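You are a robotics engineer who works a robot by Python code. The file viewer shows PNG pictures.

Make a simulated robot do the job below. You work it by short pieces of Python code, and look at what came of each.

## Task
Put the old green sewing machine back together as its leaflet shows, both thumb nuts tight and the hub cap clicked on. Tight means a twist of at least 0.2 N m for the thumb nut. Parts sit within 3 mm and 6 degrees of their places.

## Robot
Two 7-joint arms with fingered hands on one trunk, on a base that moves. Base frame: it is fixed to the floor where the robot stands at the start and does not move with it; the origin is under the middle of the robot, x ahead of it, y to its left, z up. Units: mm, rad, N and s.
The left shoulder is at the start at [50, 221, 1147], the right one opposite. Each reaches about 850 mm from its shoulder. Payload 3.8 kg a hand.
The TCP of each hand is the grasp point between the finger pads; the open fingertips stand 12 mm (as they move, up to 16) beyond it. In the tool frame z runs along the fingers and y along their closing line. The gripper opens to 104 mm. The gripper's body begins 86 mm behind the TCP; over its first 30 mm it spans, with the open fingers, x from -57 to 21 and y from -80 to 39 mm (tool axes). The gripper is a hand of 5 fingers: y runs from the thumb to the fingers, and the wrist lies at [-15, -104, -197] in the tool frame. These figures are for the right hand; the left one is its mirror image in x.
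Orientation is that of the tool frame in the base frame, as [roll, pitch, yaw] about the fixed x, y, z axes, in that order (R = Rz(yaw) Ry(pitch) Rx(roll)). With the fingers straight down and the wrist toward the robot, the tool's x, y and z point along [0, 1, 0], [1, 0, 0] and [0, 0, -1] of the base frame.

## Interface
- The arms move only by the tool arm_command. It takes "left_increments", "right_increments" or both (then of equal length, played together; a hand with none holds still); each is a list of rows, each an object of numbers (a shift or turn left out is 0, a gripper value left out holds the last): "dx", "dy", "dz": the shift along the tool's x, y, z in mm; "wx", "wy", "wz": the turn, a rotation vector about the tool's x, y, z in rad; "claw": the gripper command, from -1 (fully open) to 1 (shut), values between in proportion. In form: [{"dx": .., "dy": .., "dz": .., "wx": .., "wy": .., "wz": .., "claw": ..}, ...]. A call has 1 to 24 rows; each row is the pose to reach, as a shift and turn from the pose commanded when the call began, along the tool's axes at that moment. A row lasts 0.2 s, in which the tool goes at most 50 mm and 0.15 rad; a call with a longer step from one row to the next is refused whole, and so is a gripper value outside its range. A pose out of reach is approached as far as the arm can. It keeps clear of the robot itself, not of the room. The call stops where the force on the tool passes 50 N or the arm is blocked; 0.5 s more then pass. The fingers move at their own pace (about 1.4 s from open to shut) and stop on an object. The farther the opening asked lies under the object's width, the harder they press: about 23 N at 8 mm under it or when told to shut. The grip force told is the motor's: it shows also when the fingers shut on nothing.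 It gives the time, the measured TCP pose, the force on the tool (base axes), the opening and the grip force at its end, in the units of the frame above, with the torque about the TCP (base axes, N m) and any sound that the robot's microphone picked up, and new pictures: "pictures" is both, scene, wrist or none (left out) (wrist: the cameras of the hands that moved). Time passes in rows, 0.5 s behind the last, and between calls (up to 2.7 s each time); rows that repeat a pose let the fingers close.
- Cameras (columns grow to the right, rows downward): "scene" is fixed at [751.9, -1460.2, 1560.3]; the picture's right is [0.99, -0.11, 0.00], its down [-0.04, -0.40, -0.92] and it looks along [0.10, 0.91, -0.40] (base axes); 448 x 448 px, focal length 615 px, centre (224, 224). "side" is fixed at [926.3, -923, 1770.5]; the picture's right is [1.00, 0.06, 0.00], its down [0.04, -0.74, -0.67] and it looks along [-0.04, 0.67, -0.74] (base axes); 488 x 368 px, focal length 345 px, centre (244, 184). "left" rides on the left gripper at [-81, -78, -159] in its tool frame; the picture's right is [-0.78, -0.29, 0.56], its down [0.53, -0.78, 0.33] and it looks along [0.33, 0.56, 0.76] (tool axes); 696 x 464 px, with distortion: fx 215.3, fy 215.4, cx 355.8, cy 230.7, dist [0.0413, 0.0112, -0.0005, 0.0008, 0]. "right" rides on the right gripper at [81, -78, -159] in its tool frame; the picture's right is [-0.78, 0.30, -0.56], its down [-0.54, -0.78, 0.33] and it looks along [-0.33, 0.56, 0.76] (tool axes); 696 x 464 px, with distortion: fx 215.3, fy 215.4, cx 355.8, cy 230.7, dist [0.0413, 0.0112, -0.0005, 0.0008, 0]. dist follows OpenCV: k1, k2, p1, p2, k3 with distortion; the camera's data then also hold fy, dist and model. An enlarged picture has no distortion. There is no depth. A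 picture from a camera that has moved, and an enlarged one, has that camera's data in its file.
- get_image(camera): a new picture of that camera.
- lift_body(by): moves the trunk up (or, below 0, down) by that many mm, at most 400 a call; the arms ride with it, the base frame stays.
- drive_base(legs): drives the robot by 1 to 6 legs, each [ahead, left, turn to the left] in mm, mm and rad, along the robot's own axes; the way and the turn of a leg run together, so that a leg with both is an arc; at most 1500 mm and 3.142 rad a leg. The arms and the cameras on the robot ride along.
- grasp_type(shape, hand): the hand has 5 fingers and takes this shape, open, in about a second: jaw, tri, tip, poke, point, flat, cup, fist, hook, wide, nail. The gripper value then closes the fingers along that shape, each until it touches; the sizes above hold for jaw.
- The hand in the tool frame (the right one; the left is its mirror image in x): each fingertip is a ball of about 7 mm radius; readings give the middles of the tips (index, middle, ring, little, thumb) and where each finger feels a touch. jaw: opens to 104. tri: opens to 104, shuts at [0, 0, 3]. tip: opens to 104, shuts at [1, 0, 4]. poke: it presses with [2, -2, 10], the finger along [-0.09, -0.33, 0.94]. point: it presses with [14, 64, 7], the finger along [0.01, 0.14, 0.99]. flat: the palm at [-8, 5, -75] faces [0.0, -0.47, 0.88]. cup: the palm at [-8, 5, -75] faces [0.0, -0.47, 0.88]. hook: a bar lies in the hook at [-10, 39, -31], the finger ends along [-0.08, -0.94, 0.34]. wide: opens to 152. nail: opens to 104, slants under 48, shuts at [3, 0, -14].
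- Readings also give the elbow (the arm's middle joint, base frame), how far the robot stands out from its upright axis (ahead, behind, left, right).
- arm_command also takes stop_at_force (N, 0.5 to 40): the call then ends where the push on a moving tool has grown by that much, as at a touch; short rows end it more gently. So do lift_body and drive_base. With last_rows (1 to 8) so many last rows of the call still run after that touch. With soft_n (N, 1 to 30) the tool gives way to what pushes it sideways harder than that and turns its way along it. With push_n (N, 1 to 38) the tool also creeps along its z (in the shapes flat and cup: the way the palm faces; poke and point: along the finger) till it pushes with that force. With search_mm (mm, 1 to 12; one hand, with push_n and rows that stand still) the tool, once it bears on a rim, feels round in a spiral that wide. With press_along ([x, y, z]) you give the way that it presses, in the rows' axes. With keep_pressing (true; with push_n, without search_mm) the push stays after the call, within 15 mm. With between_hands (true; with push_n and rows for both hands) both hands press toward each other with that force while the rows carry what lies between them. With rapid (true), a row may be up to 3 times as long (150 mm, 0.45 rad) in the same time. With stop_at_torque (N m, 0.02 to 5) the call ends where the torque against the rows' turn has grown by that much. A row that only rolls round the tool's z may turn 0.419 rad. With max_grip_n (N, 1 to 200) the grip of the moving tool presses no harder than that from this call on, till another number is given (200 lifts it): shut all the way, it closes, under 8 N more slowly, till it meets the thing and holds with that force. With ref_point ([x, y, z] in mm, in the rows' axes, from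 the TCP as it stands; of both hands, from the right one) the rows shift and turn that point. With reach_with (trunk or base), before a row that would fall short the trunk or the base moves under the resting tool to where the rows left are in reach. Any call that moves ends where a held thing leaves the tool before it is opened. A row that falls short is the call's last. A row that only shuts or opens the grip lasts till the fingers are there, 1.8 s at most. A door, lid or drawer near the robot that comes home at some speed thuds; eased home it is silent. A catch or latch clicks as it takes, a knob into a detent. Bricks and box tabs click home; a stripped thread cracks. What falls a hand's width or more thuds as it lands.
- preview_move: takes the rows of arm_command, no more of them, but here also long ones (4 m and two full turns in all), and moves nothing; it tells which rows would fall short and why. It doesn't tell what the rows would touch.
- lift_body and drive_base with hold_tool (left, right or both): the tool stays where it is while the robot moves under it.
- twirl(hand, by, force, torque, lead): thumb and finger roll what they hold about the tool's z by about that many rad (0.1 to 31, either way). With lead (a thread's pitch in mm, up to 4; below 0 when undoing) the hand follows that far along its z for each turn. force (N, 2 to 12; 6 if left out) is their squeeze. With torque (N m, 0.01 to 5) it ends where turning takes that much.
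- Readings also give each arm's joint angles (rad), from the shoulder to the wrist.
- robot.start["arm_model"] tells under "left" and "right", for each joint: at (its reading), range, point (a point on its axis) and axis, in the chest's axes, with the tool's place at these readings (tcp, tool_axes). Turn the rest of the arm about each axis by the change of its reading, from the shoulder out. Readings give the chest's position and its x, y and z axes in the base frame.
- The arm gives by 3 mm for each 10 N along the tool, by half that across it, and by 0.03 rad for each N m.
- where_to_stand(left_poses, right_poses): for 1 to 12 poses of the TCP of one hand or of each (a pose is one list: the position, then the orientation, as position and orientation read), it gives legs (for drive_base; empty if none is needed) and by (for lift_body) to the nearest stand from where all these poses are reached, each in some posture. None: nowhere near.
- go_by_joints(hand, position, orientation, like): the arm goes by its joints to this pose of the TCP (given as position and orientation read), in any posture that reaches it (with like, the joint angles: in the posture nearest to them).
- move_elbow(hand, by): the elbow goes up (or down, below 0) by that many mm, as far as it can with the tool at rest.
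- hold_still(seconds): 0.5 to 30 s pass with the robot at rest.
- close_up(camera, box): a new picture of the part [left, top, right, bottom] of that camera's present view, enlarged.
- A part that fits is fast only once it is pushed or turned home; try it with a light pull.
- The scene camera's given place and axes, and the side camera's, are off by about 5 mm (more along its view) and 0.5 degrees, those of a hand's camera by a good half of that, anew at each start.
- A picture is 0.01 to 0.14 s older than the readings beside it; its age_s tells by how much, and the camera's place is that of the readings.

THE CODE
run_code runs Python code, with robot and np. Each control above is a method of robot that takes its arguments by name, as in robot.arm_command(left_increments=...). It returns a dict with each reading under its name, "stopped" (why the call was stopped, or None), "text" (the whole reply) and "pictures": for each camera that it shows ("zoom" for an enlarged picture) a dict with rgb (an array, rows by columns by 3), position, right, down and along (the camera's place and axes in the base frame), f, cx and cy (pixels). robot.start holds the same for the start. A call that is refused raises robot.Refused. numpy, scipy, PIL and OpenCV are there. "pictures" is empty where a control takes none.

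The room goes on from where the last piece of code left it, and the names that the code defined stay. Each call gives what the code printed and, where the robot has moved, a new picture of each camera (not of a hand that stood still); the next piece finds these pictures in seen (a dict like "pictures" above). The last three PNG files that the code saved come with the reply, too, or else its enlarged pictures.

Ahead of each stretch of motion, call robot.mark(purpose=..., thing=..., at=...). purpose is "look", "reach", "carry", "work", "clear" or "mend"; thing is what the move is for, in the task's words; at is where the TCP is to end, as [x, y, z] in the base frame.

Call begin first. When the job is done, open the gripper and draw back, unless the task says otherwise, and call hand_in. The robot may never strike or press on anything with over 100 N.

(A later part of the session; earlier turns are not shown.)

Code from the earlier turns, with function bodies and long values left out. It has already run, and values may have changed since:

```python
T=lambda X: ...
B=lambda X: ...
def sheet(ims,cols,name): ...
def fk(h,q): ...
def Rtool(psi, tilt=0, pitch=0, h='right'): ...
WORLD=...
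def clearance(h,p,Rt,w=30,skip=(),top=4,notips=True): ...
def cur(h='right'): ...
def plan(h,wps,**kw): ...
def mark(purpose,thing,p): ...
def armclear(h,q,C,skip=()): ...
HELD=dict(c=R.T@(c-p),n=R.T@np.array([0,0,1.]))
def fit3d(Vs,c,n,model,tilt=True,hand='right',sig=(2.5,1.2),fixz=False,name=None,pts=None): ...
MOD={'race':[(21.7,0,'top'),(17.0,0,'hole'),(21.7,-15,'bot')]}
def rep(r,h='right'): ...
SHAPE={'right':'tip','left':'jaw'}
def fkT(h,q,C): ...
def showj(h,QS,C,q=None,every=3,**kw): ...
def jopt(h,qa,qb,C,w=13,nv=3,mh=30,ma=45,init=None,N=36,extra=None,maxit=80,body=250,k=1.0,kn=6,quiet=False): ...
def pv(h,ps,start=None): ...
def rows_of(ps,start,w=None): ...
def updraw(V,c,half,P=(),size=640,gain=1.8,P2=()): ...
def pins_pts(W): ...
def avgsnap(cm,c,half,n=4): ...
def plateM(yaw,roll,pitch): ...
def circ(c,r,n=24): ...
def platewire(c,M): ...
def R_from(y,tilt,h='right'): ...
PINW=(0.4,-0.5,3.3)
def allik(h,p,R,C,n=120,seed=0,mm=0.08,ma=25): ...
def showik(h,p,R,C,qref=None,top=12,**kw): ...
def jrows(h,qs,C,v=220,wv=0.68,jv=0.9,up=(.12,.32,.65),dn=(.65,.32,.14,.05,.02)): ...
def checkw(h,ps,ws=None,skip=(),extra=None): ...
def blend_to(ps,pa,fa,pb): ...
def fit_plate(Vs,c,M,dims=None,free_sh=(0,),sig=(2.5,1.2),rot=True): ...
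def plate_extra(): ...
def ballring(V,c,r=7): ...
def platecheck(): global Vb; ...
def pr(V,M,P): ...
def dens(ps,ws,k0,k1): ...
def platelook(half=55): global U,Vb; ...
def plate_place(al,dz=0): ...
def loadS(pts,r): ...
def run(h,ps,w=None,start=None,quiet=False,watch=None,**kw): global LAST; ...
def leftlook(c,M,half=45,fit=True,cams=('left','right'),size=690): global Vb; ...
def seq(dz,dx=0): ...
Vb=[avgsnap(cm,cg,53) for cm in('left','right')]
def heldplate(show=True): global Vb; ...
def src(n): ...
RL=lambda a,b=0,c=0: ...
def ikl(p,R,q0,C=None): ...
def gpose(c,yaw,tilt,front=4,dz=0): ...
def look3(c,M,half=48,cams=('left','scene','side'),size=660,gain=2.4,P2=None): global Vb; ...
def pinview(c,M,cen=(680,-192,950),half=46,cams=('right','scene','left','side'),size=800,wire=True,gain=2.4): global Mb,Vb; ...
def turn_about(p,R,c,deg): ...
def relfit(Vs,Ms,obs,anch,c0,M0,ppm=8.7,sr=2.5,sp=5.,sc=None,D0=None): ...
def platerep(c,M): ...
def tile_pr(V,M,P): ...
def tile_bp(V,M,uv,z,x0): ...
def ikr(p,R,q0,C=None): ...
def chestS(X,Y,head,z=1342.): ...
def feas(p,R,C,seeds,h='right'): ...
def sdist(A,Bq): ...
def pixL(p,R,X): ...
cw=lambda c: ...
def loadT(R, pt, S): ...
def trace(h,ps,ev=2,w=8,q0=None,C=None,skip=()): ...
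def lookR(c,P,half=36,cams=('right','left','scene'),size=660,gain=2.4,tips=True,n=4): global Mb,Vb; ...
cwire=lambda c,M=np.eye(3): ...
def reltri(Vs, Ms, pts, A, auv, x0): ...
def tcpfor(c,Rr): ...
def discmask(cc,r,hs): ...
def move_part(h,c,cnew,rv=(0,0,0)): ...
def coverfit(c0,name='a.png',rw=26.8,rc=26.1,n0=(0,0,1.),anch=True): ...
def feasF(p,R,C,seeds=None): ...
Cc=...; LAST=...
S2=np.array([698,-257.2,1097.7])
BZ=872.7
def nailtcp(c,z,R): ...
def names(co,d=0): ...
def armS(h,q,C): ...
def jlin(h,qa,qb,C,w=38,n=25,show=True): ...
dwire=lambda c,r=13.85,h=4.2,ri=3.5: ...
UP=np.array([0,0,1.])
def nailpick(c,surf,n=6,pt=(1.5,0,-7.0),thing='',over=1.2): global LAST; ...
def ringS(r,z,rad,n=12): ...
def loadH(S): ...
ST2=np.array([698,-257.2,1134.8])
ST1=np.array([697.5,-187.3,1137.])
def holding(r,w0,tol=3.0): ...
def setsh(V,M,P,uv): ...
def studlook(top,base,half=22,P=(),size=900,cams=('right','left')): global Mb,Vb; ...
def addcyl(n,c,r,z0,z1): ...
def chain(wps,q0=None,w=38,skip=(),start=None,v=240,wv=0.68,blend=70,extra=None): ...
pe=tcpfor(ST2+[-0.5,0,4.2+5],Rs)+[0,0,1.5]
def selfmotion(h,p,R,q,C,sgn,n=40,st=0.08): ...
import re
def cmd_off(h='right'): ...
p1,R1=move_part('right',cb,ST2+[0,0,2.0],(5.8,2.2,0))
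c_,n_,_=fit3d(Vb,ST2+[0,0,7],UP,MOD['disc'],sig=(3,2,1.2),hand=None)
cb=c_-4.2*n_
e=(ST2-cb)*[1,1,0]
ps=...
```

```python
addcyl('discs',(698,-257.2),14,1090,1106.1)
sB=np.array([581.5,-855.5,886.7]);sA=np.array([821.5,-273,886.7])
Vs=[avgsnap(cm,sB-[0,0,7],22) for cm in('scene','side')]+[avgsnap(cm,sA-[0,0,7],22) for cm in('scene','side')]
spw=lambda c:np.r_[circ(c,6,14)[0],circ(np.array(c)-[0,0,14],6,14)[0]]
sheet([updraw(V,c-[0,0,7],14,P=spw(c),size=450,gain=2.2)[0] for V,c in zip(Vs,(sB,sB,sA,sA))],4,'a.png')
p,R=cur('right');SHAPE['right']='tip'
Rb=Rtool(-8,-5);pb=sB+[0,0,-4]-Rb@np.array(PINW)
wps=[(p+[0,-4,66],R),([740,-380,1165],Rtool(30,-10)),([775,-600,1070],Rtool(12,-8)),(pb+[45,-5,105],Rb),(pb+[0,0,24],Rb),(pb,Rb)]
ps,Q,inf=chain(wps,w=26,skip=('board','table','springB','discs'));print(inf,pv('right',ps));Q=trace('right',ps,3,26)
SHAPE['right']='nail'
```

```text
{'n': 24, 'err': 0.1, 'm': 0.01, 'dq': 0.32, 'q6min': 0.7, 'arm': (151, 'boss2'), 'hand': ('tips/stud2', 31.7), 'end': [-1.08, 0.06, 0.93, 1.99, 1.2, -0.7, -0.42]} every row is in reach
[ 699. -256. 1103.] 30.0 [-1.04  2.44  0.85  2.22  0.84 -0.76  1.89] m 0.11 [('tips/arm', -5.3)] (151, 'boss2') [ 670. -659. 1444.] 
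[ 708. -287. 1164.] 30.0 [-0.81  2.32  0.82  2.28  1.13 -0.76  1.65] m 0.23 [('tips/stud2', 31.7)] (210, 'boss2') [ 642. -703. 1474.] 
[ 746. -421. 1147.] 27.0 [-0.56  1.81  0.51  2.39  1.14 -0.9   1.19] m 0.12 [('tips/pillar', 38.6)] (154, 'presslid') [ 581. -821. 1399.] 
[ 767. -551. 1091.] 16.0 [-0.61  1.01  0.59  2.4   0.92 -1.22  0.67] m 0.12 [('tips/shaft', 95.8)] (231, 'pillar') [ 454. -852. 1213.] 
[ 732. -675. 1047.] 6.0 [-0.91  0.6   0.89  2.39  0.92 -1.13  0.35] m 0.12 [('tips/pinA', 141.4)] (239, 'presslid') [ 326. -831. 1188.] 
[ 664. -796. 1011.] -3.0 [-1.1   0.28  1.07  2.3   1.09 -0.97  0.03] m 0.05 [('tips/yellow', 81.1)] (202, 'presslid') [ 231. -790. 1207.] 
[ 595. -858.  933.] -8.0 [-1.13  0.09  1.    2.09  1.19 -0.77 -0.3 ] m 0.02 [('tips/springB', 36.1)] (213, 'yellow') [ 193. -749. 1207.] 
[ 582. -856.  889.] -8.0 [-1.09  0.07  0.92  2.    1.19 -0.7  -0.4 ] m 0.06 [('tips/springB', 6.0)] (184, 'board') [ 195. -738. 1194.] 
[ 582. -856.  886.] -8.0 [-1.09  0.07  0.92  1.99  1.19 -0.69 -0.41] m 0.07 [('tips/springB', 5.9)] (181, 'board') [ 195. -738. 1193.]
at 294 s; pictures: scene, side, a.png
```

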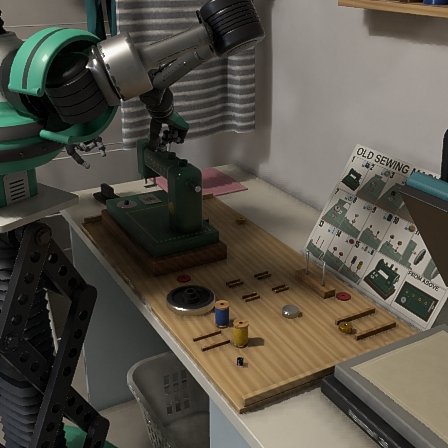

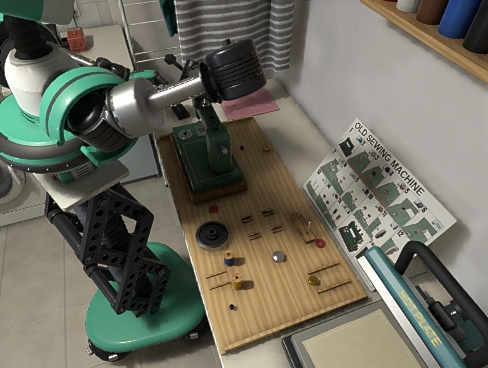

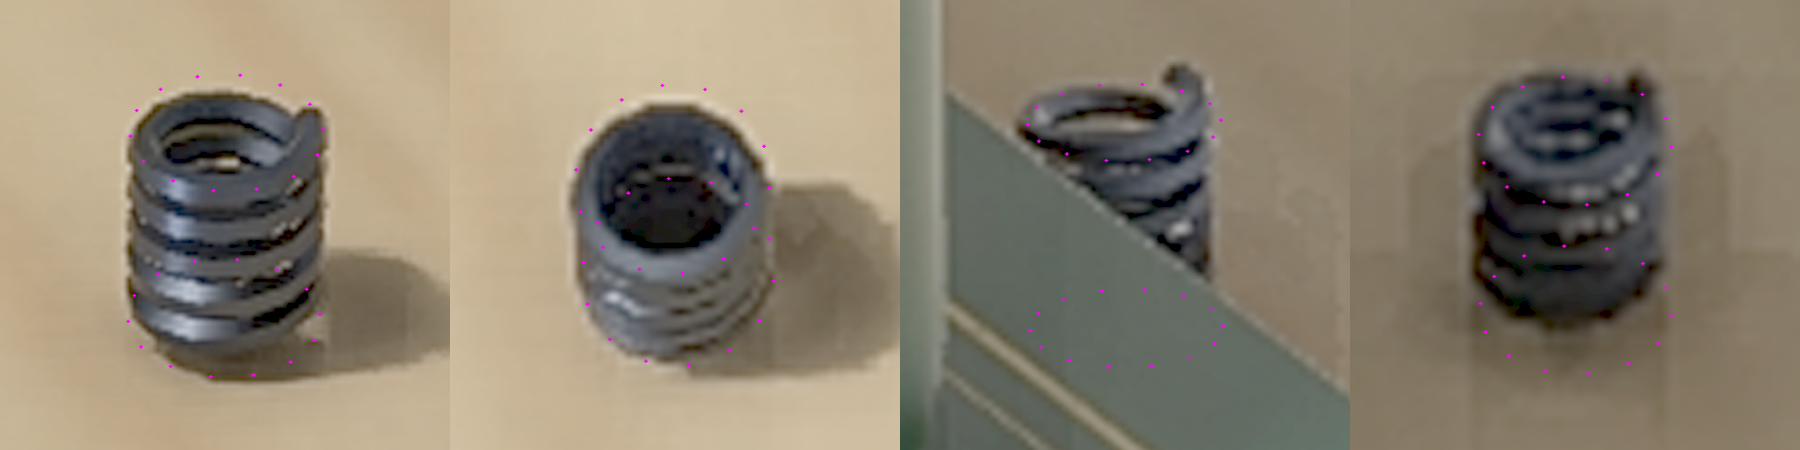

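```python
SHAPE['right']='tip'
def jpath(h,qa,qb,C,w=26,n=21,skip=()):
    Qs=[qa+t*(qb-qa) for t in np.linspace(0,1,n)];F=[fkT(h,q,C) for q in Qs];P=np.array([f[0] for f in F])
    u=(P[-1]-P[0]);u/=np.linalg.norm(u);dev=np.linalg.norm((P-P[0])-np.outer((P-P[0])@u,u),axis=1).max()
    return dict(hand=min((clearance(h,f[0],f[1],w,skip,top=1)[0] for f in F[1:-1]),key=lambda x:x[1]),arm=min(armclear(h,q,C) for q in Qs[::2]),L=round(np.linalg.norm(np.diff(P,axis=0),axis=1).sum()),dev=round(dev),sink=round(min(P[0,2],P[-1,2])-P[:,2].min()),tilt=round(max(np.degrees(np.arccos(-f[1][2,2])) for f in F)),dq=round(float(np.abs(qb-qa).max()),1))
p,R=cur('right');ptop=p+[4,-12,72];qtop,_=ikr(ptop,R,LAST['right_joint angles'])
phB=pb+[0,0,75];sols=allik('right',phB,Rb,Cc,n=150,mm=0.12)
pS=ST2+[0,-8,40];Rs=Rtool(30,-5);solS=[s[0] for s in allik('right',pS,Rs,Cc,n=100,mm=0.15) if s[0][1]<1.5 and s[0][5]<0];print([s.round(2).tolist() for s in solS])
for q_,m_ in sorted(sols,key=lambda s:s[0][0]):
    o=jpath('right',qtop,q_,Cc);back=max((jpath('right',q_,s,Cc) for s in solS[:3]),key=lambda d:min(d['hand'][1],30)-d['L']/30)
    print(q_.round(2),round(m_,2),(Cc[0]+Cc[1]@fk('right',q_)[2][3]).round(),'\n     out',o,'\n     back',back)
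SHAPE['right']='nail'
```

```text
[[1.28, 0.74, -1.19, 2.21, 0.9, -1.58, 1.27], [1.62, 0.79, -1.52, 2.21, 1.03, -1.4, 1.4], [2.05, 0.74, -1.95, 2.21, 1.17, -1.14, 1.54], [1.01, 0.62, -0.92, 2.21, 0.74, -1.74, 1.12], [2.3, 0.64, -2.19, 2.21, 1.25, -0.96, 1.62]]
[-0.86 -0.1   1.23  2.17 -2.02  1.11  2.69] 0.29 [ 205. -683. 1145.] 
     out {'hand': ('tips/stud2', 62.4), 'arm': (153, 'presslid'), 'L': 1066, 'dev': 315, 'sink': 0, 'tilt': 68, 'dq': 3.2} 
     back {'hand': ('tips/yellow', 51.2), 'arm': (116, 'wheelhub'), 'L': 1279, 'dev': 323, 'sink': 0, 'tilt': 106, 'dq': 2.9}
[-0.86 -0.1   1.23  2.17  1.13 -1.11 -0.45] 0.29 [ 205. -683. 1145.] 
     out {'hand': ('tips/stud2', 52.5), 'arm': (153, 'presslid'), 'L': 883, 'dev': 255, 'sink': 0, 'tilt': 22, 'dq': 2.5} 
     back {'hand': ('tips/yellow', 24.3), 'arm': (113, 'pillar'), 'L': 1028, 'dev': 137, 'sink': 7, 'tilt': 53, 'dq': 2.7}
[-0.77  2.19 -1.28  2.17  2.03  1.15  0.4 ] 0.35 [ 609. -777. 1441.] 
     out {'hand': ('ring/pillar', -38.4), 'arm': (99, 'pillar'), 'L': 699, 'dev': 123, 'sink': 35, 'tilt': 41, 'dq': 2.1} 
     back {'hand': ('palm/arm', -31.7), 'arm': (47, 'pillar'), 'L': 785, 'dev': 171, 'sink': 66, 'tilt': 67, 'dq': 2.8}
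[-0.77  2.19 -1.28  2.17 -1.11 -1.15 -2.74] 0.26 [ 609. -777. 1441.] 
     out {'hand': ('tips/pillar', 11.9), 'arm': (99, 'pillar'), 'L': 811, 'dev': 230, 'sink': 3, 'tilt': 87, 'dq': 4.4} 
     back {'hand': ('palm/pillar', -13.7), 'arm': (46, 'pillar'), 'L': 789, 'dev': 180, 'sink': 15, 'tilt': 87, 'dq': 4.1}
[-0.59 -0.17  1.38  2.17  1.   -1.33 -0.58] 0.23 [ 249. -640. 1097.] 
     out {'hand': ('palm/presslid', 57.4), 'arm': (144, 'presslid'), 'L': 992, 'dev': 316, 'sink': 0, 'tilt': 26, 'dq': 2.5} 
     back {'hand': ('tips/yellow', 31.0), 'arm': (111, 'wheel'), 'L': 928, 'dev': 159, 'sink': 0, 'tilt': 43, 'dq': 2.6}
[-0.59 -0.17  1.38  2.17 -2.14  1.33  2.56] 0.23 [ 249. -640. 1097.] 
     out {'hand': ('tips/stud2', 72.3), 'arm': (144, 'presslid'), 'L': 1183, 'dev': 369, 'sink': 0, 'tilt': 73, 'dq': 3.3} 
     back {'hand': ('tips/yellow', 66.7), 'arm': (111, 'wheel'), 'L': 1405, 'dev': 395, 'sink': 0, 'tilt': 115, 'dq': 3.0}
[-0.44  2.16 -1.47  2.17  1.96  0.99  0.32] 0.35 [ 568. -803. 1464.] 
     out {'hand': ('tips/pillar', -30.1), 'arm': (119, 'pillar'), 'L': 683, 'dev': 105, 'sink': 18, 'tilt': 34, 'dq': 2.3} 
     back {'hand': ('palm/pillar', -35.7), 'arm': (58, 'pillar'), 'L': 774, 'dev': 168, 'sink': 64, 'tilt': 62, 'dq': 2.5}
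[-0.44  2.16 -1.47  2.17 -1.18 -0.99 -2.82] 0.18 [ 568. -803. 1464.] 
     out {'hand': ('tips/pillar', 21.9), 'arm': (119, 'pillar'), 'L': 838, 'dev': 250, 'sink': 0, 'tilt': 89, 'dq': 4.5} 
     back {'hand': ('thumb/pillar', -7.6), 'arm': (54, 'pillar'), 'L': 788, 'dev': 194, 'sink': 9, 'tilt': 88, 'dq': 4.2}
[-0.14 -0.2   1.66  2.17 -2.39  1.65  2.3 ] 0.2 [ 351. -586. 1053.] 
     out {'hand': ('little/presslid', 56.6), 'arm': (146, 'presslid'), 'L': 1401, 'dev': 459, 'sink': 0, 'tilt': 84, 'dq': 3.5} 
     back {'hand': ('tips/towel', 76.2), 'arm': (102, 'shaft'), 'L': 1605, 'dev': 507, 'sink': 0, 'tilt': 127, 'dq': 3.3}
[-0.14 -0.2   1.66  2.17  0.76 -1.65 -0.84] 0.2 [ 351. -586. 1053.] 
     out {'hand': ('little/presslid', 18.1), 'arm': (146, 'presslid'), 'L': 1215, 'dev': 425, 'sink': 0, 'tilt': 39, 'dq': 2.6} 
     back {'hand': ('tips/yellow', 50.9), 'arm': (102, 'shaft'), 'L': 1045, 'dev': 245, 'sink': 0, 'tilt': 39, 'dq': 2.8}
[-0.12  2.16 -1.66  2.17  1.9   0.85  0.25] 0.35 [ 526. -822. 1477.] 
     out {'hand': ('tips/pillar', -32.7), 'arm': (138, 'pillar'), 'L': 679, 'dev': 100, 'sink': 4, 'tilt': 27, 'dq': 2.5} 
     back {'hand': ('palm/pillar', -44.7), 'arm': (60, 'pillar'), 'L': 758, 'dev': 162, 'sink': 60, 'tilt': 58, 'dq': 2.2}
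[ 0.15  2.18 -1.83  2.17  1.85  0.71  0.19] 0.35 [ 485. -836. 1483.] 
     out {'hand': ('tips/pillar', -21.5), 'arm': (155, 'pillar'), 'L': 685, 'dev': 106, 'sink': 0, 'tilt': 21, 'dq': 2.7} 
     back {'hand': ('palm/pillar', -43.5), 'arm': (62, 'pillar'), 'L': 753, 'dev': 173, 'sink': 63, 'tilt': 44, 'dq': 2.3}
[ 0.2  -0.14  1.85  2.17 -2.63  1.83  2.06] 0.18 [ 442. -563. 1052.] 
     out {'hand': ('tips/presslid', 26.2), 'arm': (123, 'wheel'), 'L': 1581, 'dev': 528, 'sink': 0, 'tilt': 97, 'dq': 3.8} 
     back {'hand': ('tips/shelf', 79.4), 'arm': (94, 'shaft'), 'L': 1748, 'dev': 581, 'sink': 0, 'tilt': 136, 'dq': 3.5}
[ 0.2  -0.14  1.85  2.17  0.51 -1.83 -1.08] 0.18 [ 442. -563. 1052.] 
     out {'hand': ('index/presslid', -0.9), 'arm': (123, 'wheel'), 'L': 1410, 'dev': 509, 'sink': 0, 'tilt': 52, 'dq': 2.8} 
     back {'hand': ('tips/yellow', 67.9), 'arm': (94, 'shaft'), 'L': 1149, 'dev': 327, 'sink': 0, 'tilt': 40, 'dq': 3.0}
[1.23 0.44 2.22 2.17 2.6  1.81 0.99] 0.19 [ 676. -626. 1237.] 
     out {'hand': ('tips/ledgeR', 81.7), 'arm': (166, 'shaft'), 'L': 2291, 'dev': 819, 'sink': 0, 'tilt': 112, 'dq': 2.6} 
     back {'hand': ('tips/pressbase', 92.2), 'arm': (166, 'shaft'), 'L': 2140, 'dev': 761, 'sink': 0, 'tilt': 125, 'dq': 3.4}
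[ 1.23  0.44  2.22  2.17 -0.54 -1.81 -2.16] 0.19 [ 676. -626. 1237.] 
     out {'hand': ('tips/ledgeR', 99.1), 'arm': (166, 'shaft'), 'L': 2139, 'dev': 765, 'sink': 0, 'tilt': 104, 'dq': 3.9} 
     back {'hand': ('tips/presslid', 16.8), 'arm': (166, 'shaft'), 'L': 1988, 'dev': 709, 'sink': 0, 'tilt': 99, 'dq': 4.2}
[ 1.68  0.72  2.17  2.17 -0.86 -1.54 -2.48] 0.35 [ 678. -698. 1346.] 
     out {'hand': ('tips/ledgeR', 80.8), 'arm': (155, 'presslid'), 'L': 2380, 'dev': 836, 'sink': 0, 'tilt': 124, 'dq': 4.2} 
     back {'hand': ('tips/pressbase', 95.1), 'arm': (188, 'presslid'), 'L': 1913, 'dev': 693, 'sink': 0, 'tilt': 85, 'dq': 3.8}
[1.68 0.72 2.17 2.17 2.28 1.54 0.66] 0.35 [ 678. -698. 1346.] 
     out {'hand': ('tips/ledgeR', 78.4), 'arm': (155, 'presslid'), 'L': 2331, 'dev': 827, 'sink': 0, 'tilt': 106, 'dq': 2.5} 
     back {'hand': ('tips/ledgeR', 88.0), 'arm': (188, 'presslid'), 'L': 2228, 'dev': 794, 'sink': 0, 'tilt': 122, 'dq': 3.4}
[ 2.04  0.87  2.03  2.17 -1.01 -1.32 -2.64] 0.34 [ 647. -744. 1405.] 
     out {'hand': ('tips/ledgeR', 70.6), 'arm': (148, 'presslid'), 'L': 2495, 'dev': 866, 'sink': 0, 'tilt': 135, 'dq': 4.3} 
     back {'hand': ('tips/pressbase', 101.1), 'arm': (181, 'presslid'), 'L': 2080, 'dev': 743, 'sink': 0, 'tilt': 96, 'dq': 3.9}
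[2.04 0.87 2.03 2.17 2.13 1.32 0.5 ] 0.34 [ 647. -744. 1405.] 
     out {'hand': ('tips/ledgeR', 81.2), 'arm': (148, 'presslid'), 'L': 2353, 'dev': 828, 'sink': 5, 'tilt': 106, 'dq': 2.9} 
     back {'hand': ('tips/ledgeR', 82.3), 'arm': (181, 'presslid'), 'L': 2283, 'dev': 811, 'sink': 0, 'tilt': 120, 'dq': 3.2}
[ 2.59  0.98  1.73  2.17 -1.16 -1.04 -2.8 ] 0.2 [ 582. -795. 1457.] 
     out {'hand': ('tips/ledgeR', 66.6), 'arm': (151, 'presslid'), 'L': 2592, 'dev': 889, 'sink': 11, 'tilt': 144, 'dq': 4.5} 
     back {'hand': ('tips/ledgeR', 87.0), 'arm': (174, 'presslid'), 'L': 2274, 'dev': 802, 'sink': 0, 'tilt': 110, 'dq': 4.1}
[2.59 0.98 1.73 2.17 1.98 1.04 0.34] 0.35 [ 582. -795. 1457.] 
     out {'hand': ('index/board', 70.9), 'arm': (151, 'presslid'), 'L': 2380, 'dev': 829, 'sink': 18, 'tilt': 111, 'dq': 3.4} 
     back {'hand': ('tips/ledgeR', 81.4), 'arm': (174, 'presslid'), 'L': 2320, 'dev': 835, 'sink': 0, 'tilt': 94, 'dq': 3.7}
at 294 s; pictures: none, as the robot has not moved
```

```python
sB=np.array([581.6,-855.7,886.7])
SHAPE['right']='tip'
Rb=Rtool(-15,-5);pb=sB+[0,0,-4]-Rb@np.array(PINW);phB=pb+[0,0,24]
qB,ok=ikr(phB,Rb,[-0.86,-0.05,1.1,2.05,1.15,-0.9,-0.4]);print(qB.round(2),ok,(Cc[0]+Cc[1]@fk('right',qB)[2][3]).round(),clearance('right',pb,Rb,26,top=3,skip=('board','springB')))
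QS=jopt('right',qtop,qB,Cc,w=26,mh=40,ma=45,nv=3,kn=10)
ps=showj('right',QS,Cc,every=3,v=245,jv=1.0)
psM=blend_to(ps,(ptop,R),fkT('right',qtop,Cc),(phB,Rb))
print(len(psM),pv('right',[(ptop,R)]+psM+[(pb,Rb)]))
SHAPE['right']='nail'
```

```text
[-0.9  -0.11  1.08  2.09  1.01 -0.9  -0.34] True [ 200. -682. 1150.] [('index/table', 30.4), ('thumb/table', 34.5), ('tips/yellow', 39.4)]
cost 2.01 hand [ 30  42  59  62  64  61  57  54  51  50  45  40  41  50  64  77  87 100
 113 127 140 156 169 153 138 125 113 101  92  75  60  44  32  27  31  18] arm 152.0 body 316.0
0 [ 706. -273. 1171.] [ 30. -17.   1.] [-0.81  2.35  0.84  2.26  1.14 -0.75  1.69] 0.0 
3 [ 743. -356. 1168.] [ 22. -23.  -2.] [-0.69  1.99  0.67  2.31  1.24 -0.74  1.45] 0.02 
6 [ 745. -485. 1123.] [ 21. -13. -10.] [-0.53  1.47  0.52  2.33  1.28 -1.14  0.9 ] 0.1 
9 [ 709. -619. 1087.] [ 25.  -9. -20.] [-0.68  0.97  0.8   2.3   1.28 -1.56  0.35] 0.08 
12 [ 654. -738. 1036.] [ 13. -16. -13.] [-0.86  0.41  1.1   2.25  1.29 -1.48 -0.05] 0.07 
15 [ 608. -832.  954.] [ -8. -10.  -3.] [-0.88  0.02  1.14  2.14  1.11 -1.13 -0.28] 0.05 
18 [ 584. -855.  913.] [-15.  -5.  -0.] [-0.86 -0.12  1.11  2.09  1.01 -0.95 -0.36] 0.04 
20 [ 582. -856.  910.] [-15.  -5.  -0.] [-0.86 -0.13  1.11  2.09  1.   -0.94 -0.37] 0.04 
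21 every row is in reach
at 294 s; pictures: scene, side
```

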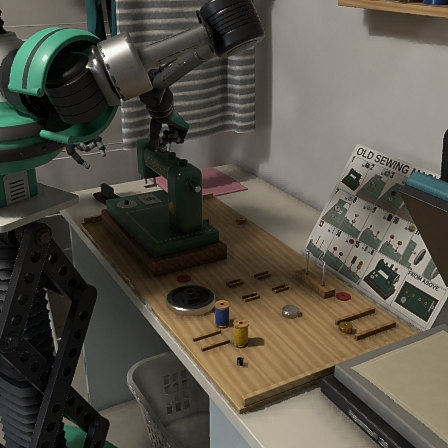

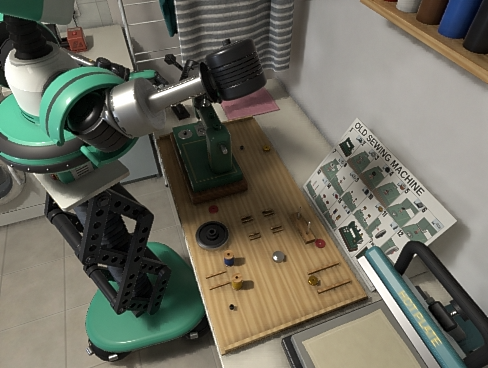

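```python
p,R=cur('right')
mark('clear','steel disc',ptop)
r=run('right',[(p,R)]*2,w=34)
if 'right_touch' not in r:
    r=run('right',plan('right',[(p+[0,0,45],R),(ptop,R)],v=200,blend=15))
    r=robot.grasp_type(shape='tip',hand='right');LAST=r;SHAPE['right']='tip'
    psM=blend_to(ps,cur('right'),fkT('right',qtop,Cc),(phB,Rb))
    hc=checkw('right',psM,[26]*len(psM))
    if min(c[1] for c in hc)>12:
        mark('reach','spring',phB)
        r=run('right',psM,w=26)
        lookR(sB+[0,0,6],spw(sB),half=30,cams=('right','scene','side'))
        V=avgsnap('left',S2+[0,0,15],40);sheet([updraw(V,S2+[0,0,15],30,size=600)[0]],1,'b.png')
```

```text
t=295.8 stop=None right p=[ 698.79 -256.07 1098.32] ang=(30.09, -16.39, 1.25) F=[ 0.5 -0.3  0.4] M=[ 0.02 -0.05 -0.03] open=34.9 grip=0.0 elbow=[ 675. -658. 1440.] q=[-1.058, 2.435, 0.852, 2.229, 0.815, -0.763, 1.909]
   tips [1.9, 24.3, -14.6] [1.7, -25.1, -15.0] {'right_mean force': [-0.09, -0.04, -0.1], "right joints allow a turn about the tool's z of": [0.524, -1.745]}
   lag [-0.9 -1.2  0.1]
t=297.5 stop=None right p=[ 701.5  -267.81 1169.81] ang=(29.99, -16.36, 1.37) F=[-0.3  0.   0. ] M=[ 0.04  0.01 -0.02] open=35.3 grip=0.0 elbow=[ 645. -689. 1476.] q=[-0.836, 2.363, 0.862, 2.265, 1.127, -0.757, 1.698]
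   tips [1.9, 24.3, -14.6] [1.7, -25.1, -15.0] {"right joints allow a turn about the tool's z of": [0.873, -0.524]}
   lag [ 0.8 -1.5  0.4]
21 rows; hand [48, 49, 52, 54, 43, 34, 48, 78, 106, 139, 162, 133, 108, 85, 54, 28, 29, 23, 19, 18, 17] ('tips/springB', 17.7) arm (152, 'presslid') ikerr 0.1 margin 0.18 end [-0.87 -0.12  1.09  2.09  1.   -0.93 -0.35]
  steps 48 0.135 every row is in reach
t=303.1 stop=None right p=[ 580.76 -855.97  913.16] ang=(-15.07, -4.56, -0.06) F=[-0.2  0.2 -0.3] M=[-0.02 -0.    0.01] open=27.6 grip=0.0 elbow=[ 186. -711. 1183.] q=[-1.047, -0.03, 0.998, 2.101, 1.045, -0.782, -0.232]
   tips [1.0, 20.0, 5.2] [-0.3, -20.8, 2.4] {"right joints allow a turn about the tool's z of": [1.047, -3.316]}
   lag [-0.6 -2.1  0. ]
at 303 s; pictures: scene, right, side, a.png, b.png
```

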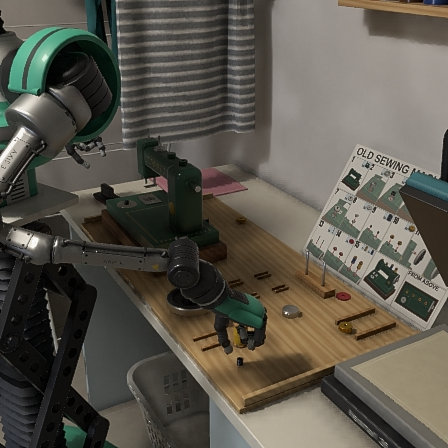

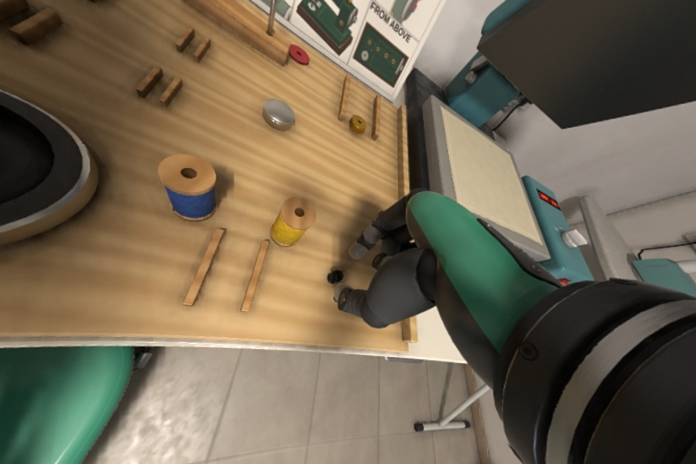

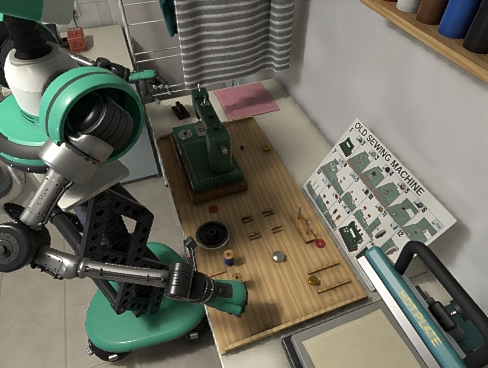

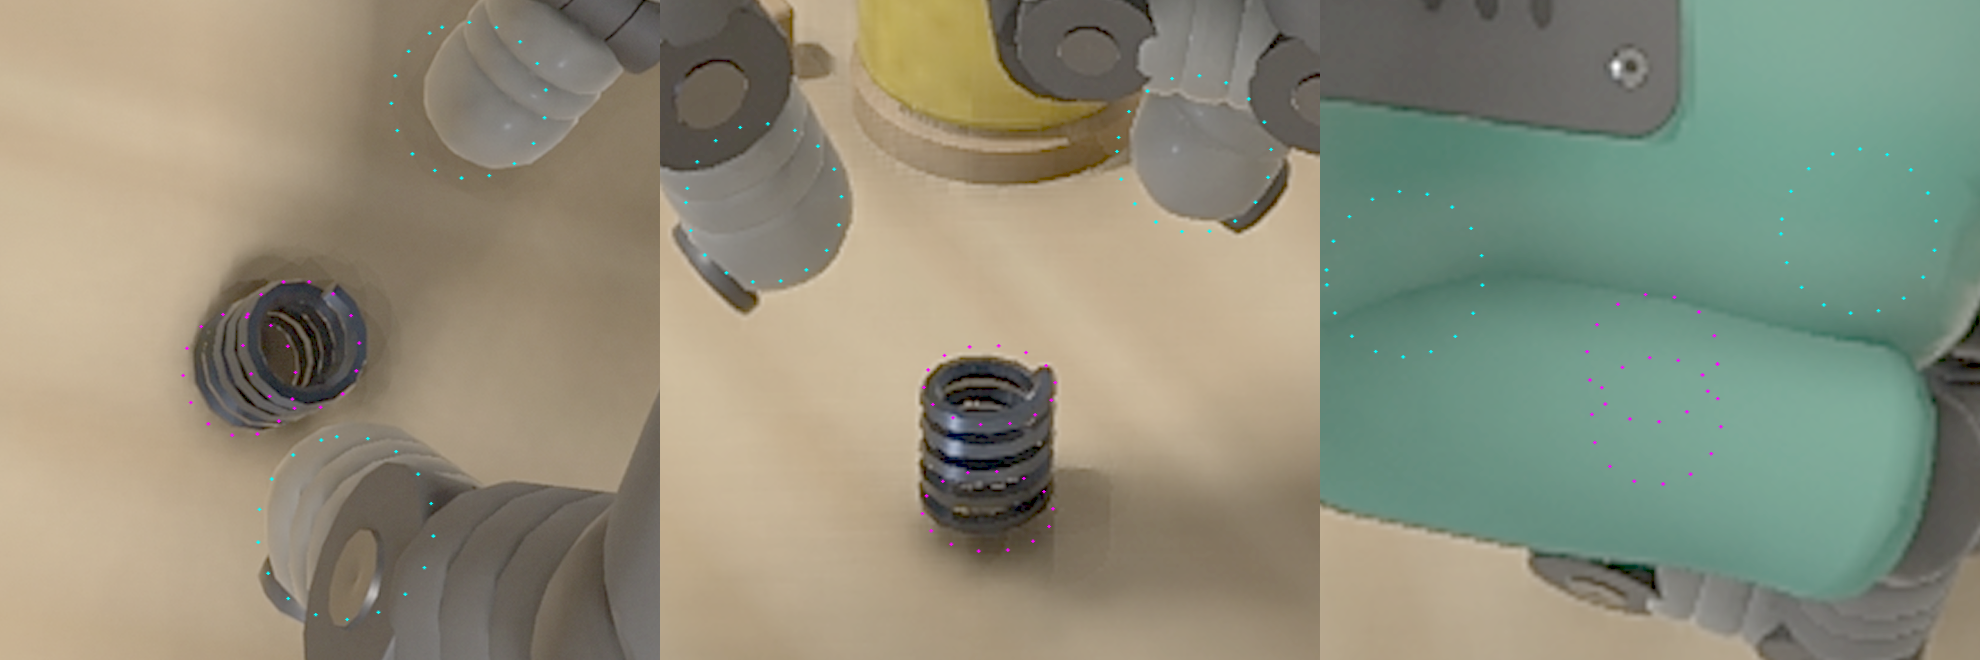

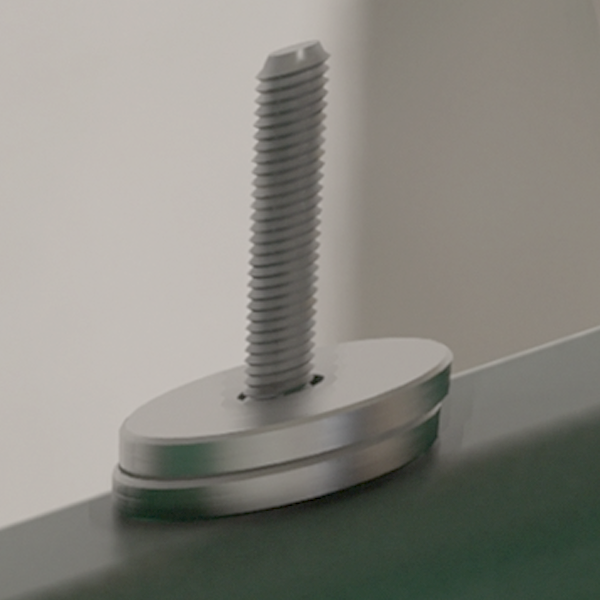

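```python
A=sB+[0,0,-0.5];auv=[(307,342),(327,388)]
ti,e1=reltri(Vb[:2],Mb[:2],[(497,96),(543,150)],A,auv,A);tt,e2=reltri(Vb[:2],Mb[:2],[(362,520),(117,213)],A,auv,A)
p,R=cur('right');mid=(ti+tt)/2;print(ti-sB,e1,tt-sB,e2,'mid',mid-sB,'tool',R.T@(ti-p),R.T@(tt-p))
d=np.array([sB[0],sB[1],BZ+10.3])-mid
if np.linalg.norm(d[:2])<4:
    ps=[(p+d*np.array([min(1,f*2.2),min(1,f*2.2),f]),R) for f in(0.15,0.4,0.68,0.88,0.97,1.0)]
    mark('reach','spring',p+d)
    r=run('right',ps,w=24,stop_at_force=2.5)
    lookR(sB+[0,0,-3],spw(sB),half=26,cams=('right','scene'),size=700)
```

```text
[19.02529356 -5.64828796 22.44250429] [ 0. -1. -1.  0.] [-20.22705213   3.82593444  23.23402267] [ 1. -2. -2.  1.] mid [-0.60087929 -0.91117676 22.83826348] tool [-0.33901659 20.58645887  3.98126201] [ -1.33636402 -19.77995677   3.14950439]
t=304.8 stop=None right p=[ 581.71 -854.12  886.97] ang=(-15.27, -4.62, -0.01) F=[ 0.7 -0.5 -0.6] M=[0.   0.01 0.01] open=22.6 grip=0.1 elbow=[ 195. -707. 1174.] q=[-1.009, -0.026, 0.953, 2.032, 1.026, -0.737, -0.271]
   tips [0.3, 18.3, 4.5] [0.7, -20.4, 3.2] {"right joints allow a turn about the tool's z of": [0.873, -3.316]}
   lag [-0.8 -3.   0.2]
at 305 s; pictures: scene, right, side, a.png
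```

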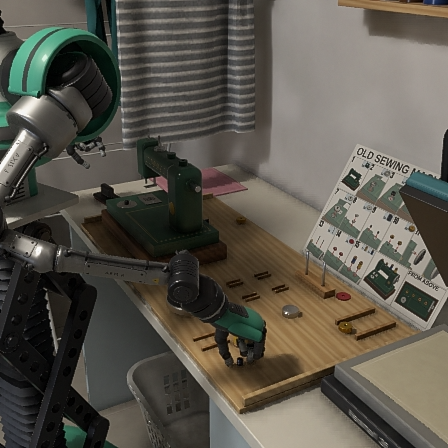

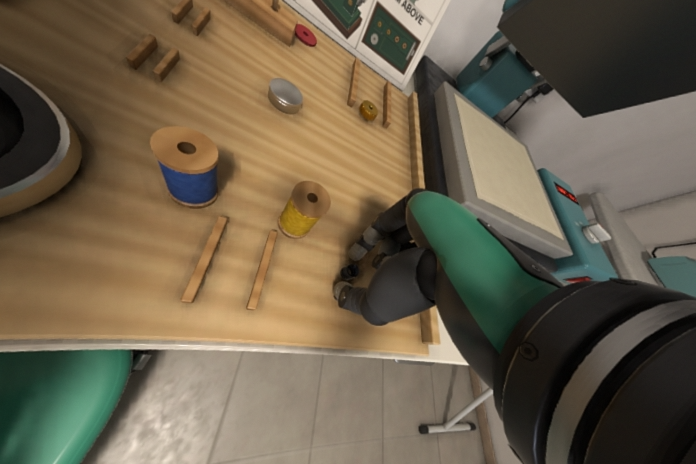

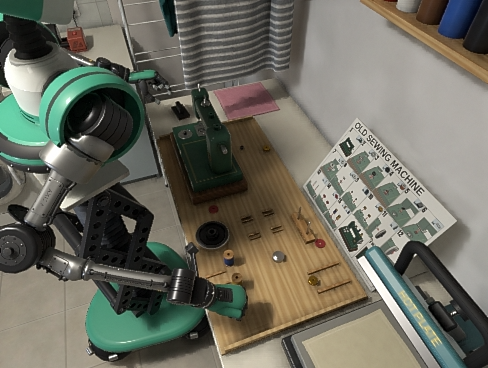

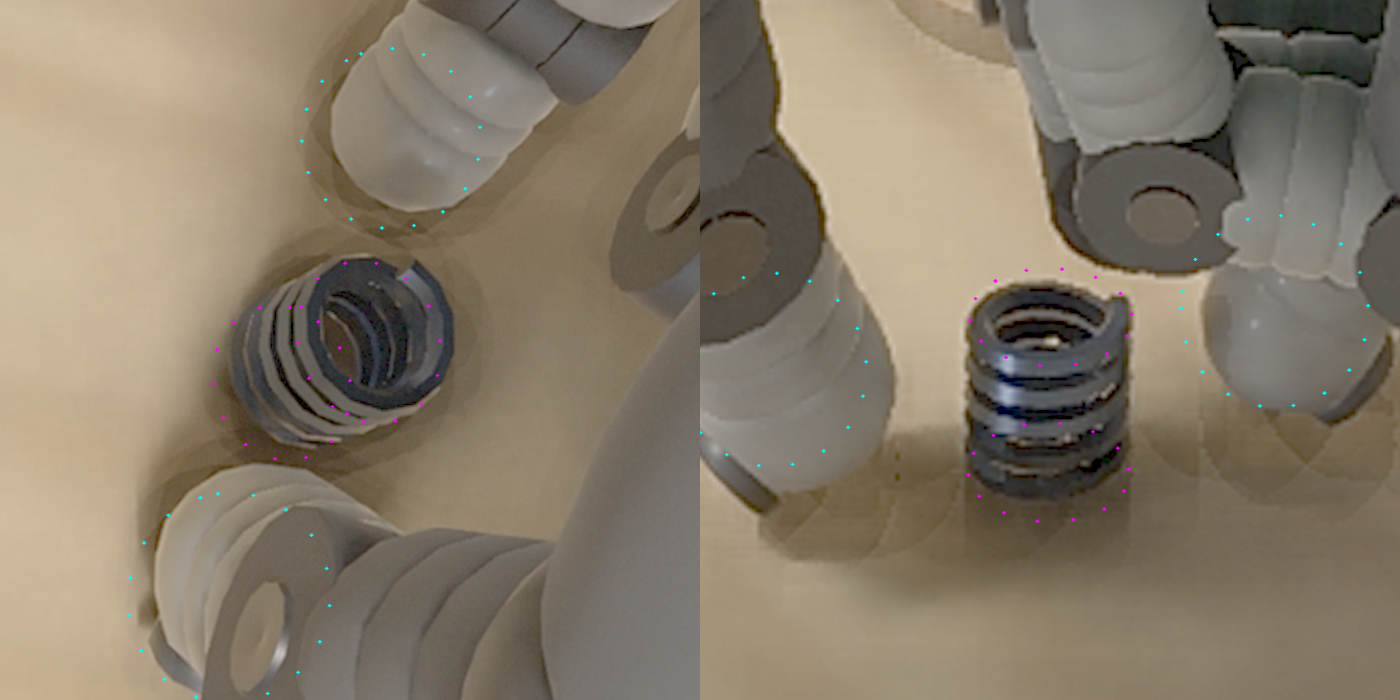

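```python
p,R=cur('right');p1=p+R@np.array([-1.3,0,0])*[1,1,0]
mark('reach','spring',p1)
LAST=robot.arm_command(right_increments=[dict(rows_of([(p1,R)],(p,R))[0]),dict(rows_of([(p1,R)],(p,R))[0],claw=1)],max_grip_n=6);rep(LAST,'right')
lookR(sB+[0,0,-3],spw(sB),half=26,cams=('right','scene'),size=700)
p,R=cur('right');HELD['c']=np.array([0.3,0.3,-0.3]);HELD['M']=R.copy()
Rs=Rtool(35,-4.6)
for name,top in(('stud1',ST1),('stud2',ST2)):
    pe=tcpfor(top+[0,0,14+8],Rs)
    wps=[(p+[0,0,70],R),([690,-720,1030],Rtool(0,-4.6)),([765,-500,1150],Rtool(20,-4.6)),(pe+[8,-40,22],Rs),(pe,Rs)]
    ps,Q,inf=chain(wps,w=12,skip=('board','table','springB'));print(name,inf,pv('right',ps))
Q=trace('right',ps,3,12)
```

```text
t=306.2 stop=None right p=[ 580.54 -855.1   886.2 ] ang=(-15.16, -4.64, -0.04) F=[ 0.4  0.2 -0.6] M=[-0.04 -0.01 -0.02] open=10.6 grip=6.1 elbow=[ 193. -711. 1171.] q=[-1.009, -0.023, 0.955, 2.028, 1.03, -0.737, -0.272]
   tips [1.2, 9.5, 4.0] [0.4, -12.7, 2.1] {'right_touch': [[0.1, 6.1, 4.3], None, None, None, [2.3, -6.9, 3.0]], "right joints allow a turn about the tool's z of": [0.873, -3.316]}
   lag [-0.2 -3.   0.7]
stud1 {'n': 24, 'err': 5.8, 'm': 0.0, 'dq': 0.4, 'q6min': 0.75, 'arm': (94, 'pillar'), 'hand': ('tips/stud1', 12.6), 'end': [0.99, 0.35, -0.95, 1.98, 0.59, -1.71, 0.99]} right hand would fall short: row 10, 11, 12, 13, 14, 15, 16, 17, 18, 19, 20, 21 (row 10: joint 4 at its end (1 is at the shoulder); short by 47.0 mm and 0.052 rad; another posture of the arm reaches the last pose; with reach_with the robot looks for a place from which the rows are in reach)
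stud2 {'n': 23, 'err': 5.5, 'm': 0.0, 'dq': 0.44, 'q6min': 0.75, 'arm': (133, 'pillar'), 'hand': ('tips/stud2', 12.5), 'end': [0.88, 0.56, -0.85, 2.19, 0.66, -1.72, 0.97]} right hand would fall short: row 10, 11, 12, 13, 14, 15, 16, 17, 18, 19, 20, 21, 22 (row 10: joint 4 at its end (1 is at the shoulder); short by 41.0 mm and 0.052 rad; another posture of the arm reaches the last pose; with reach_with the robot looks for a place from which the rows are in reach)
[ 581. -855.  891.] -15.0 [-1.01 -0.03  0.96  2.05  1.01 -0.75 -0.25] m 0.14 [('tips/springB', -0.6)] (183, 'yellow') [ 191. -709. 1174.] 
[ 594. -838.  964.] -13.0 [-1.08 -0.01  1.06  2.26  1.03 -0.89 -0.12] m 0.07 [('tips/yellow', 41.8)] (235, 'yellow') [ 183. -720. 1195.] 
[ 671. -741. 1019.] -2.0 [-0.96  0.22  0.97  2.44  0.87 -1.11  0.14] m 0.07 [('tips/blue', 92.0)] (239, 'presslid') [ 239. -766. 1170.] 
[ 720. -631. 1079.] 8.0 [-0.71  0.57  0.79  2.51  0.82 -1.38  0.39] m 0.0 [('tips/shaft', 158.7)] (259, 'board') [ 352. -812. 1152.] SHORT
[ 754. -515. 1138.] 18.0 [-0.25  1.03  0.37  2.47  0.9  -1.49  0.72] m 0.05 [('tips/pillar', 83.9)] (210, 'presslid') [ 502. -830. 1199.] 
[ 732. -388. 1166.] 28.0 [ 0.62  0.99 -0.49  2.39  0.87 -1.61  0.92] m 0.12 [('tips/boss2', 48.2)] (185, 'presslid') [ 611. -757. 1216.] 
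[ 702. -277. 1167.] 35.0 [ 0.86  0.61 -0.79  2.23  0.71 -1.73  0.94] m 0.28 [('tips/stud2', 25.0)] (148, 'pillar') [ 650. -644. 1193.] 
[ 698. -258. 1157.] 35.0 [ 0.87  0.56 -0.84  2.19  0.66 -1.72  0.96] m 0.29 [('tips/stud2', 12.7)] (132, 'pillar') [ 650. -629. 1189.] 
[ 698. -258. 1156.] 35.0 [ 0.87  0.55 -0.84  2.19  0.65 -1.72  0.96] m 0.29 [('tips/stud2', 12.5)] (132, 'pillar') [ 650. -628. 1189.]
at 306 s; pictures: scene, right, side, a.png
```

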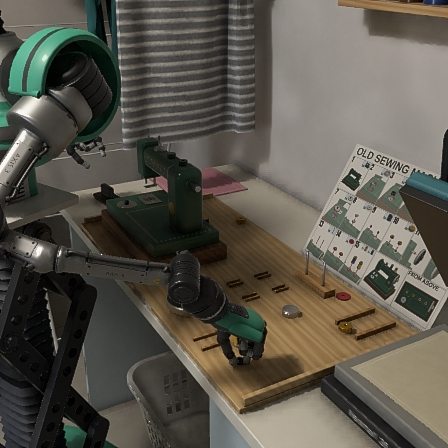

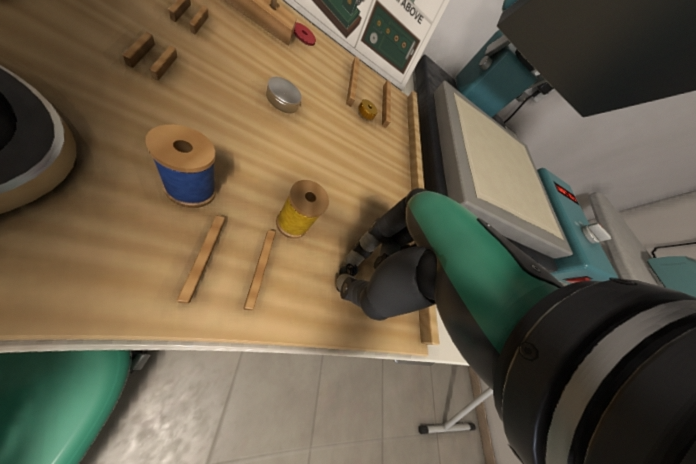

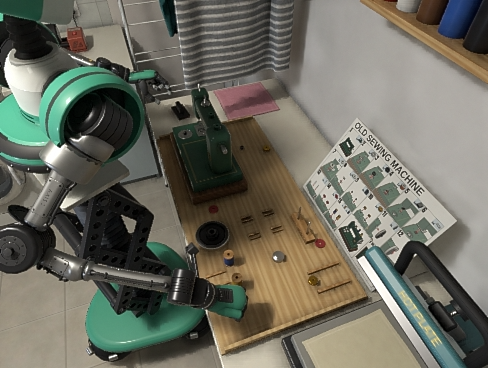

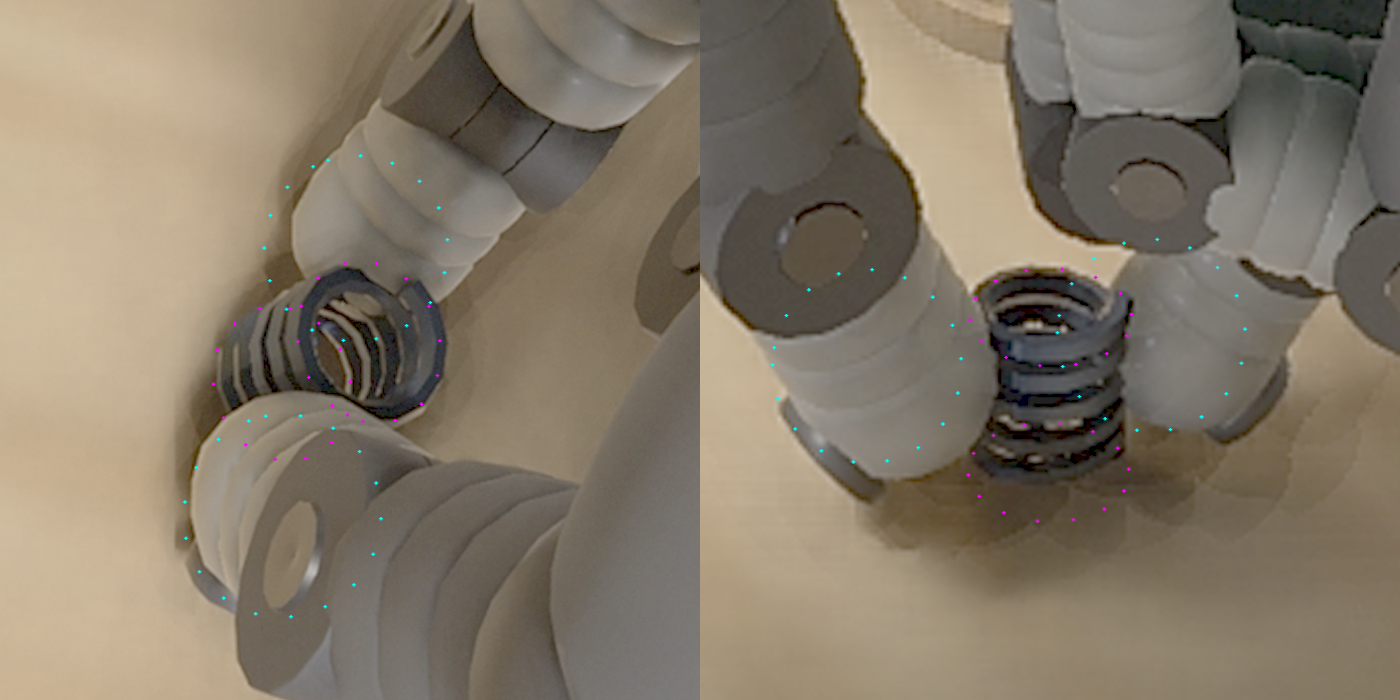

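```python
pe=tcpfor(ST2+[0,0,14+9],Rs)
for v1,v2,v3 in(([730,-740,985],[810,-540,1060],[770,-390,1172]),([750,-730,1000],[820,-520,1090],[760,-370,1175]),([720,-760,975],[800,-560,1030],[790,-410,1165])):
    wps=[(p+[0,0,70],R),(v1,Rtool(0,-4.6)),(v2,Rtool(18,-4.6)),(v3,Rtool(30,-4.6)),(pe+[6,-25,22],Rs),(pe,Rs)]
    ps,Q,inf=chain(wps,w=12,skip=('board','table','springB'),v=245);print(inf,pv('right',ps)[:150],'q2max',Q[:,1].max().round(2))
```

```text
{'n': 24, 'err': 0.1, 'm': 0.08, 'dq': 0.2, 'q6min': 0.75, 'arm': (105, 'pillar'), 'hand': ('tips/stud2', 13.4), 'end': [0.75, 0.44, -0.71, 2.19, 0.55, -1.81, 0.84]} every row is in reach q2max 0.87
{'n': 24, 'err': 0.1, 'm': 0.08, 'dq': 0.2, 'q6min': 0.75, 'arm': (111, 'pillar'), 'hand': ('tips/stud2', 13.4), 'end': [0.77, 0.47, -0.74, 2.19, 0.57, -1.79, 0.87]} every row is in reach q2max 0.94
{'n': 24, 'err': 0.1, 'm': 0.08, 'dq': 0.22, 'q6min': 0.75, 'arm': (103, 'pillar'), 'hand': ('tips/stud2', 13.4), 'end': [0.74, 0.43, -0.71, 2.19, 0.54, -1.81, 0.83]} every row is in reach q2max 0.85
at 306 s; pictures: scene, side
```

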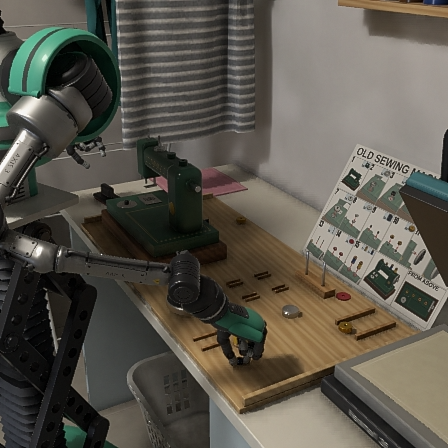

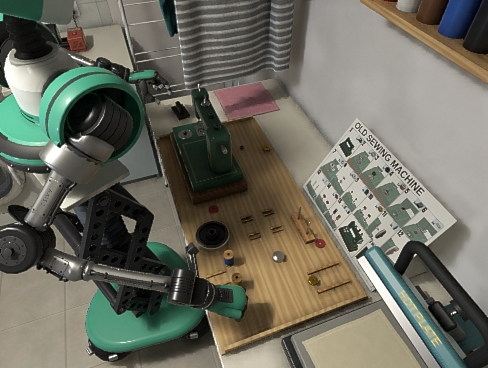

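```python
Rs=Rtool(45,-4.6);pe=tcpfor(ST2+[0,0,14+9],Rs)
print(clearance('right',tcpfor(S2+[0,0,8.4+14],Rs),Rs,24,top=3,skip=('discs',)))
wps=[(p+[0,0,70],R),([750,-730,1000],Rtool(2,-4.6)),([820,-520,1090],Rtool(22,-4.6)),([760,-370,1175],Rtool(38,-4.6)),(pe+[6,-25,22],Rs),(pe,Rs)]
ps,Q,inf=chain(wps,w=12,skip=('board','table','springB'),v=245);print(inf)
mark('carry','spring',pe)
r=run('right',ps)
del WORLD['springB']
studlook(ST2+[0,0,8],S2+[0,0,8.4],half=24)
```

```text
[('tips/stud2', 7.5), ('tips/arm', 11.1), ('index/stud2', 14.6)]
{'n': 24, 'err': 0.1, 'm': 0.08, 'dq': 0.21, 'q6min': 0.75, 'arm': (122, 'pillar'), 'hand': ('tips/stud2', 13.3), 'end': [0.78, 0.52, -0.72, 2.18, 0.7, -1.69, 0.72]}
t=311.4 stop=None right p=[ 698.55 -259.22 1157.75] ang=(44.7, -4.53, 0.12) F=[-0.5  0.2 -0.1] M=[ 0.02 -0.03 -0.03] open=10.1 grip=5.4 elbow=[ 633. -624. 1161.] q=[0.74, 0.492, -0.679, 2.187, 0.67, -1.712, 0.689]
   tips [1.2, 9.5, 4.0] [-0.2, -12.9, 3.1] {'right_touch': [[0.5, 5.6, 4.0], None, None, None, [0.8, -6.8, 2.8]], "right joints allow a turn about the tool's z of": [2.094, -3.665]}
   lag [-1.2 -1.2  0.8]
at 311 s; pictures: scene, right, side, a.png
```

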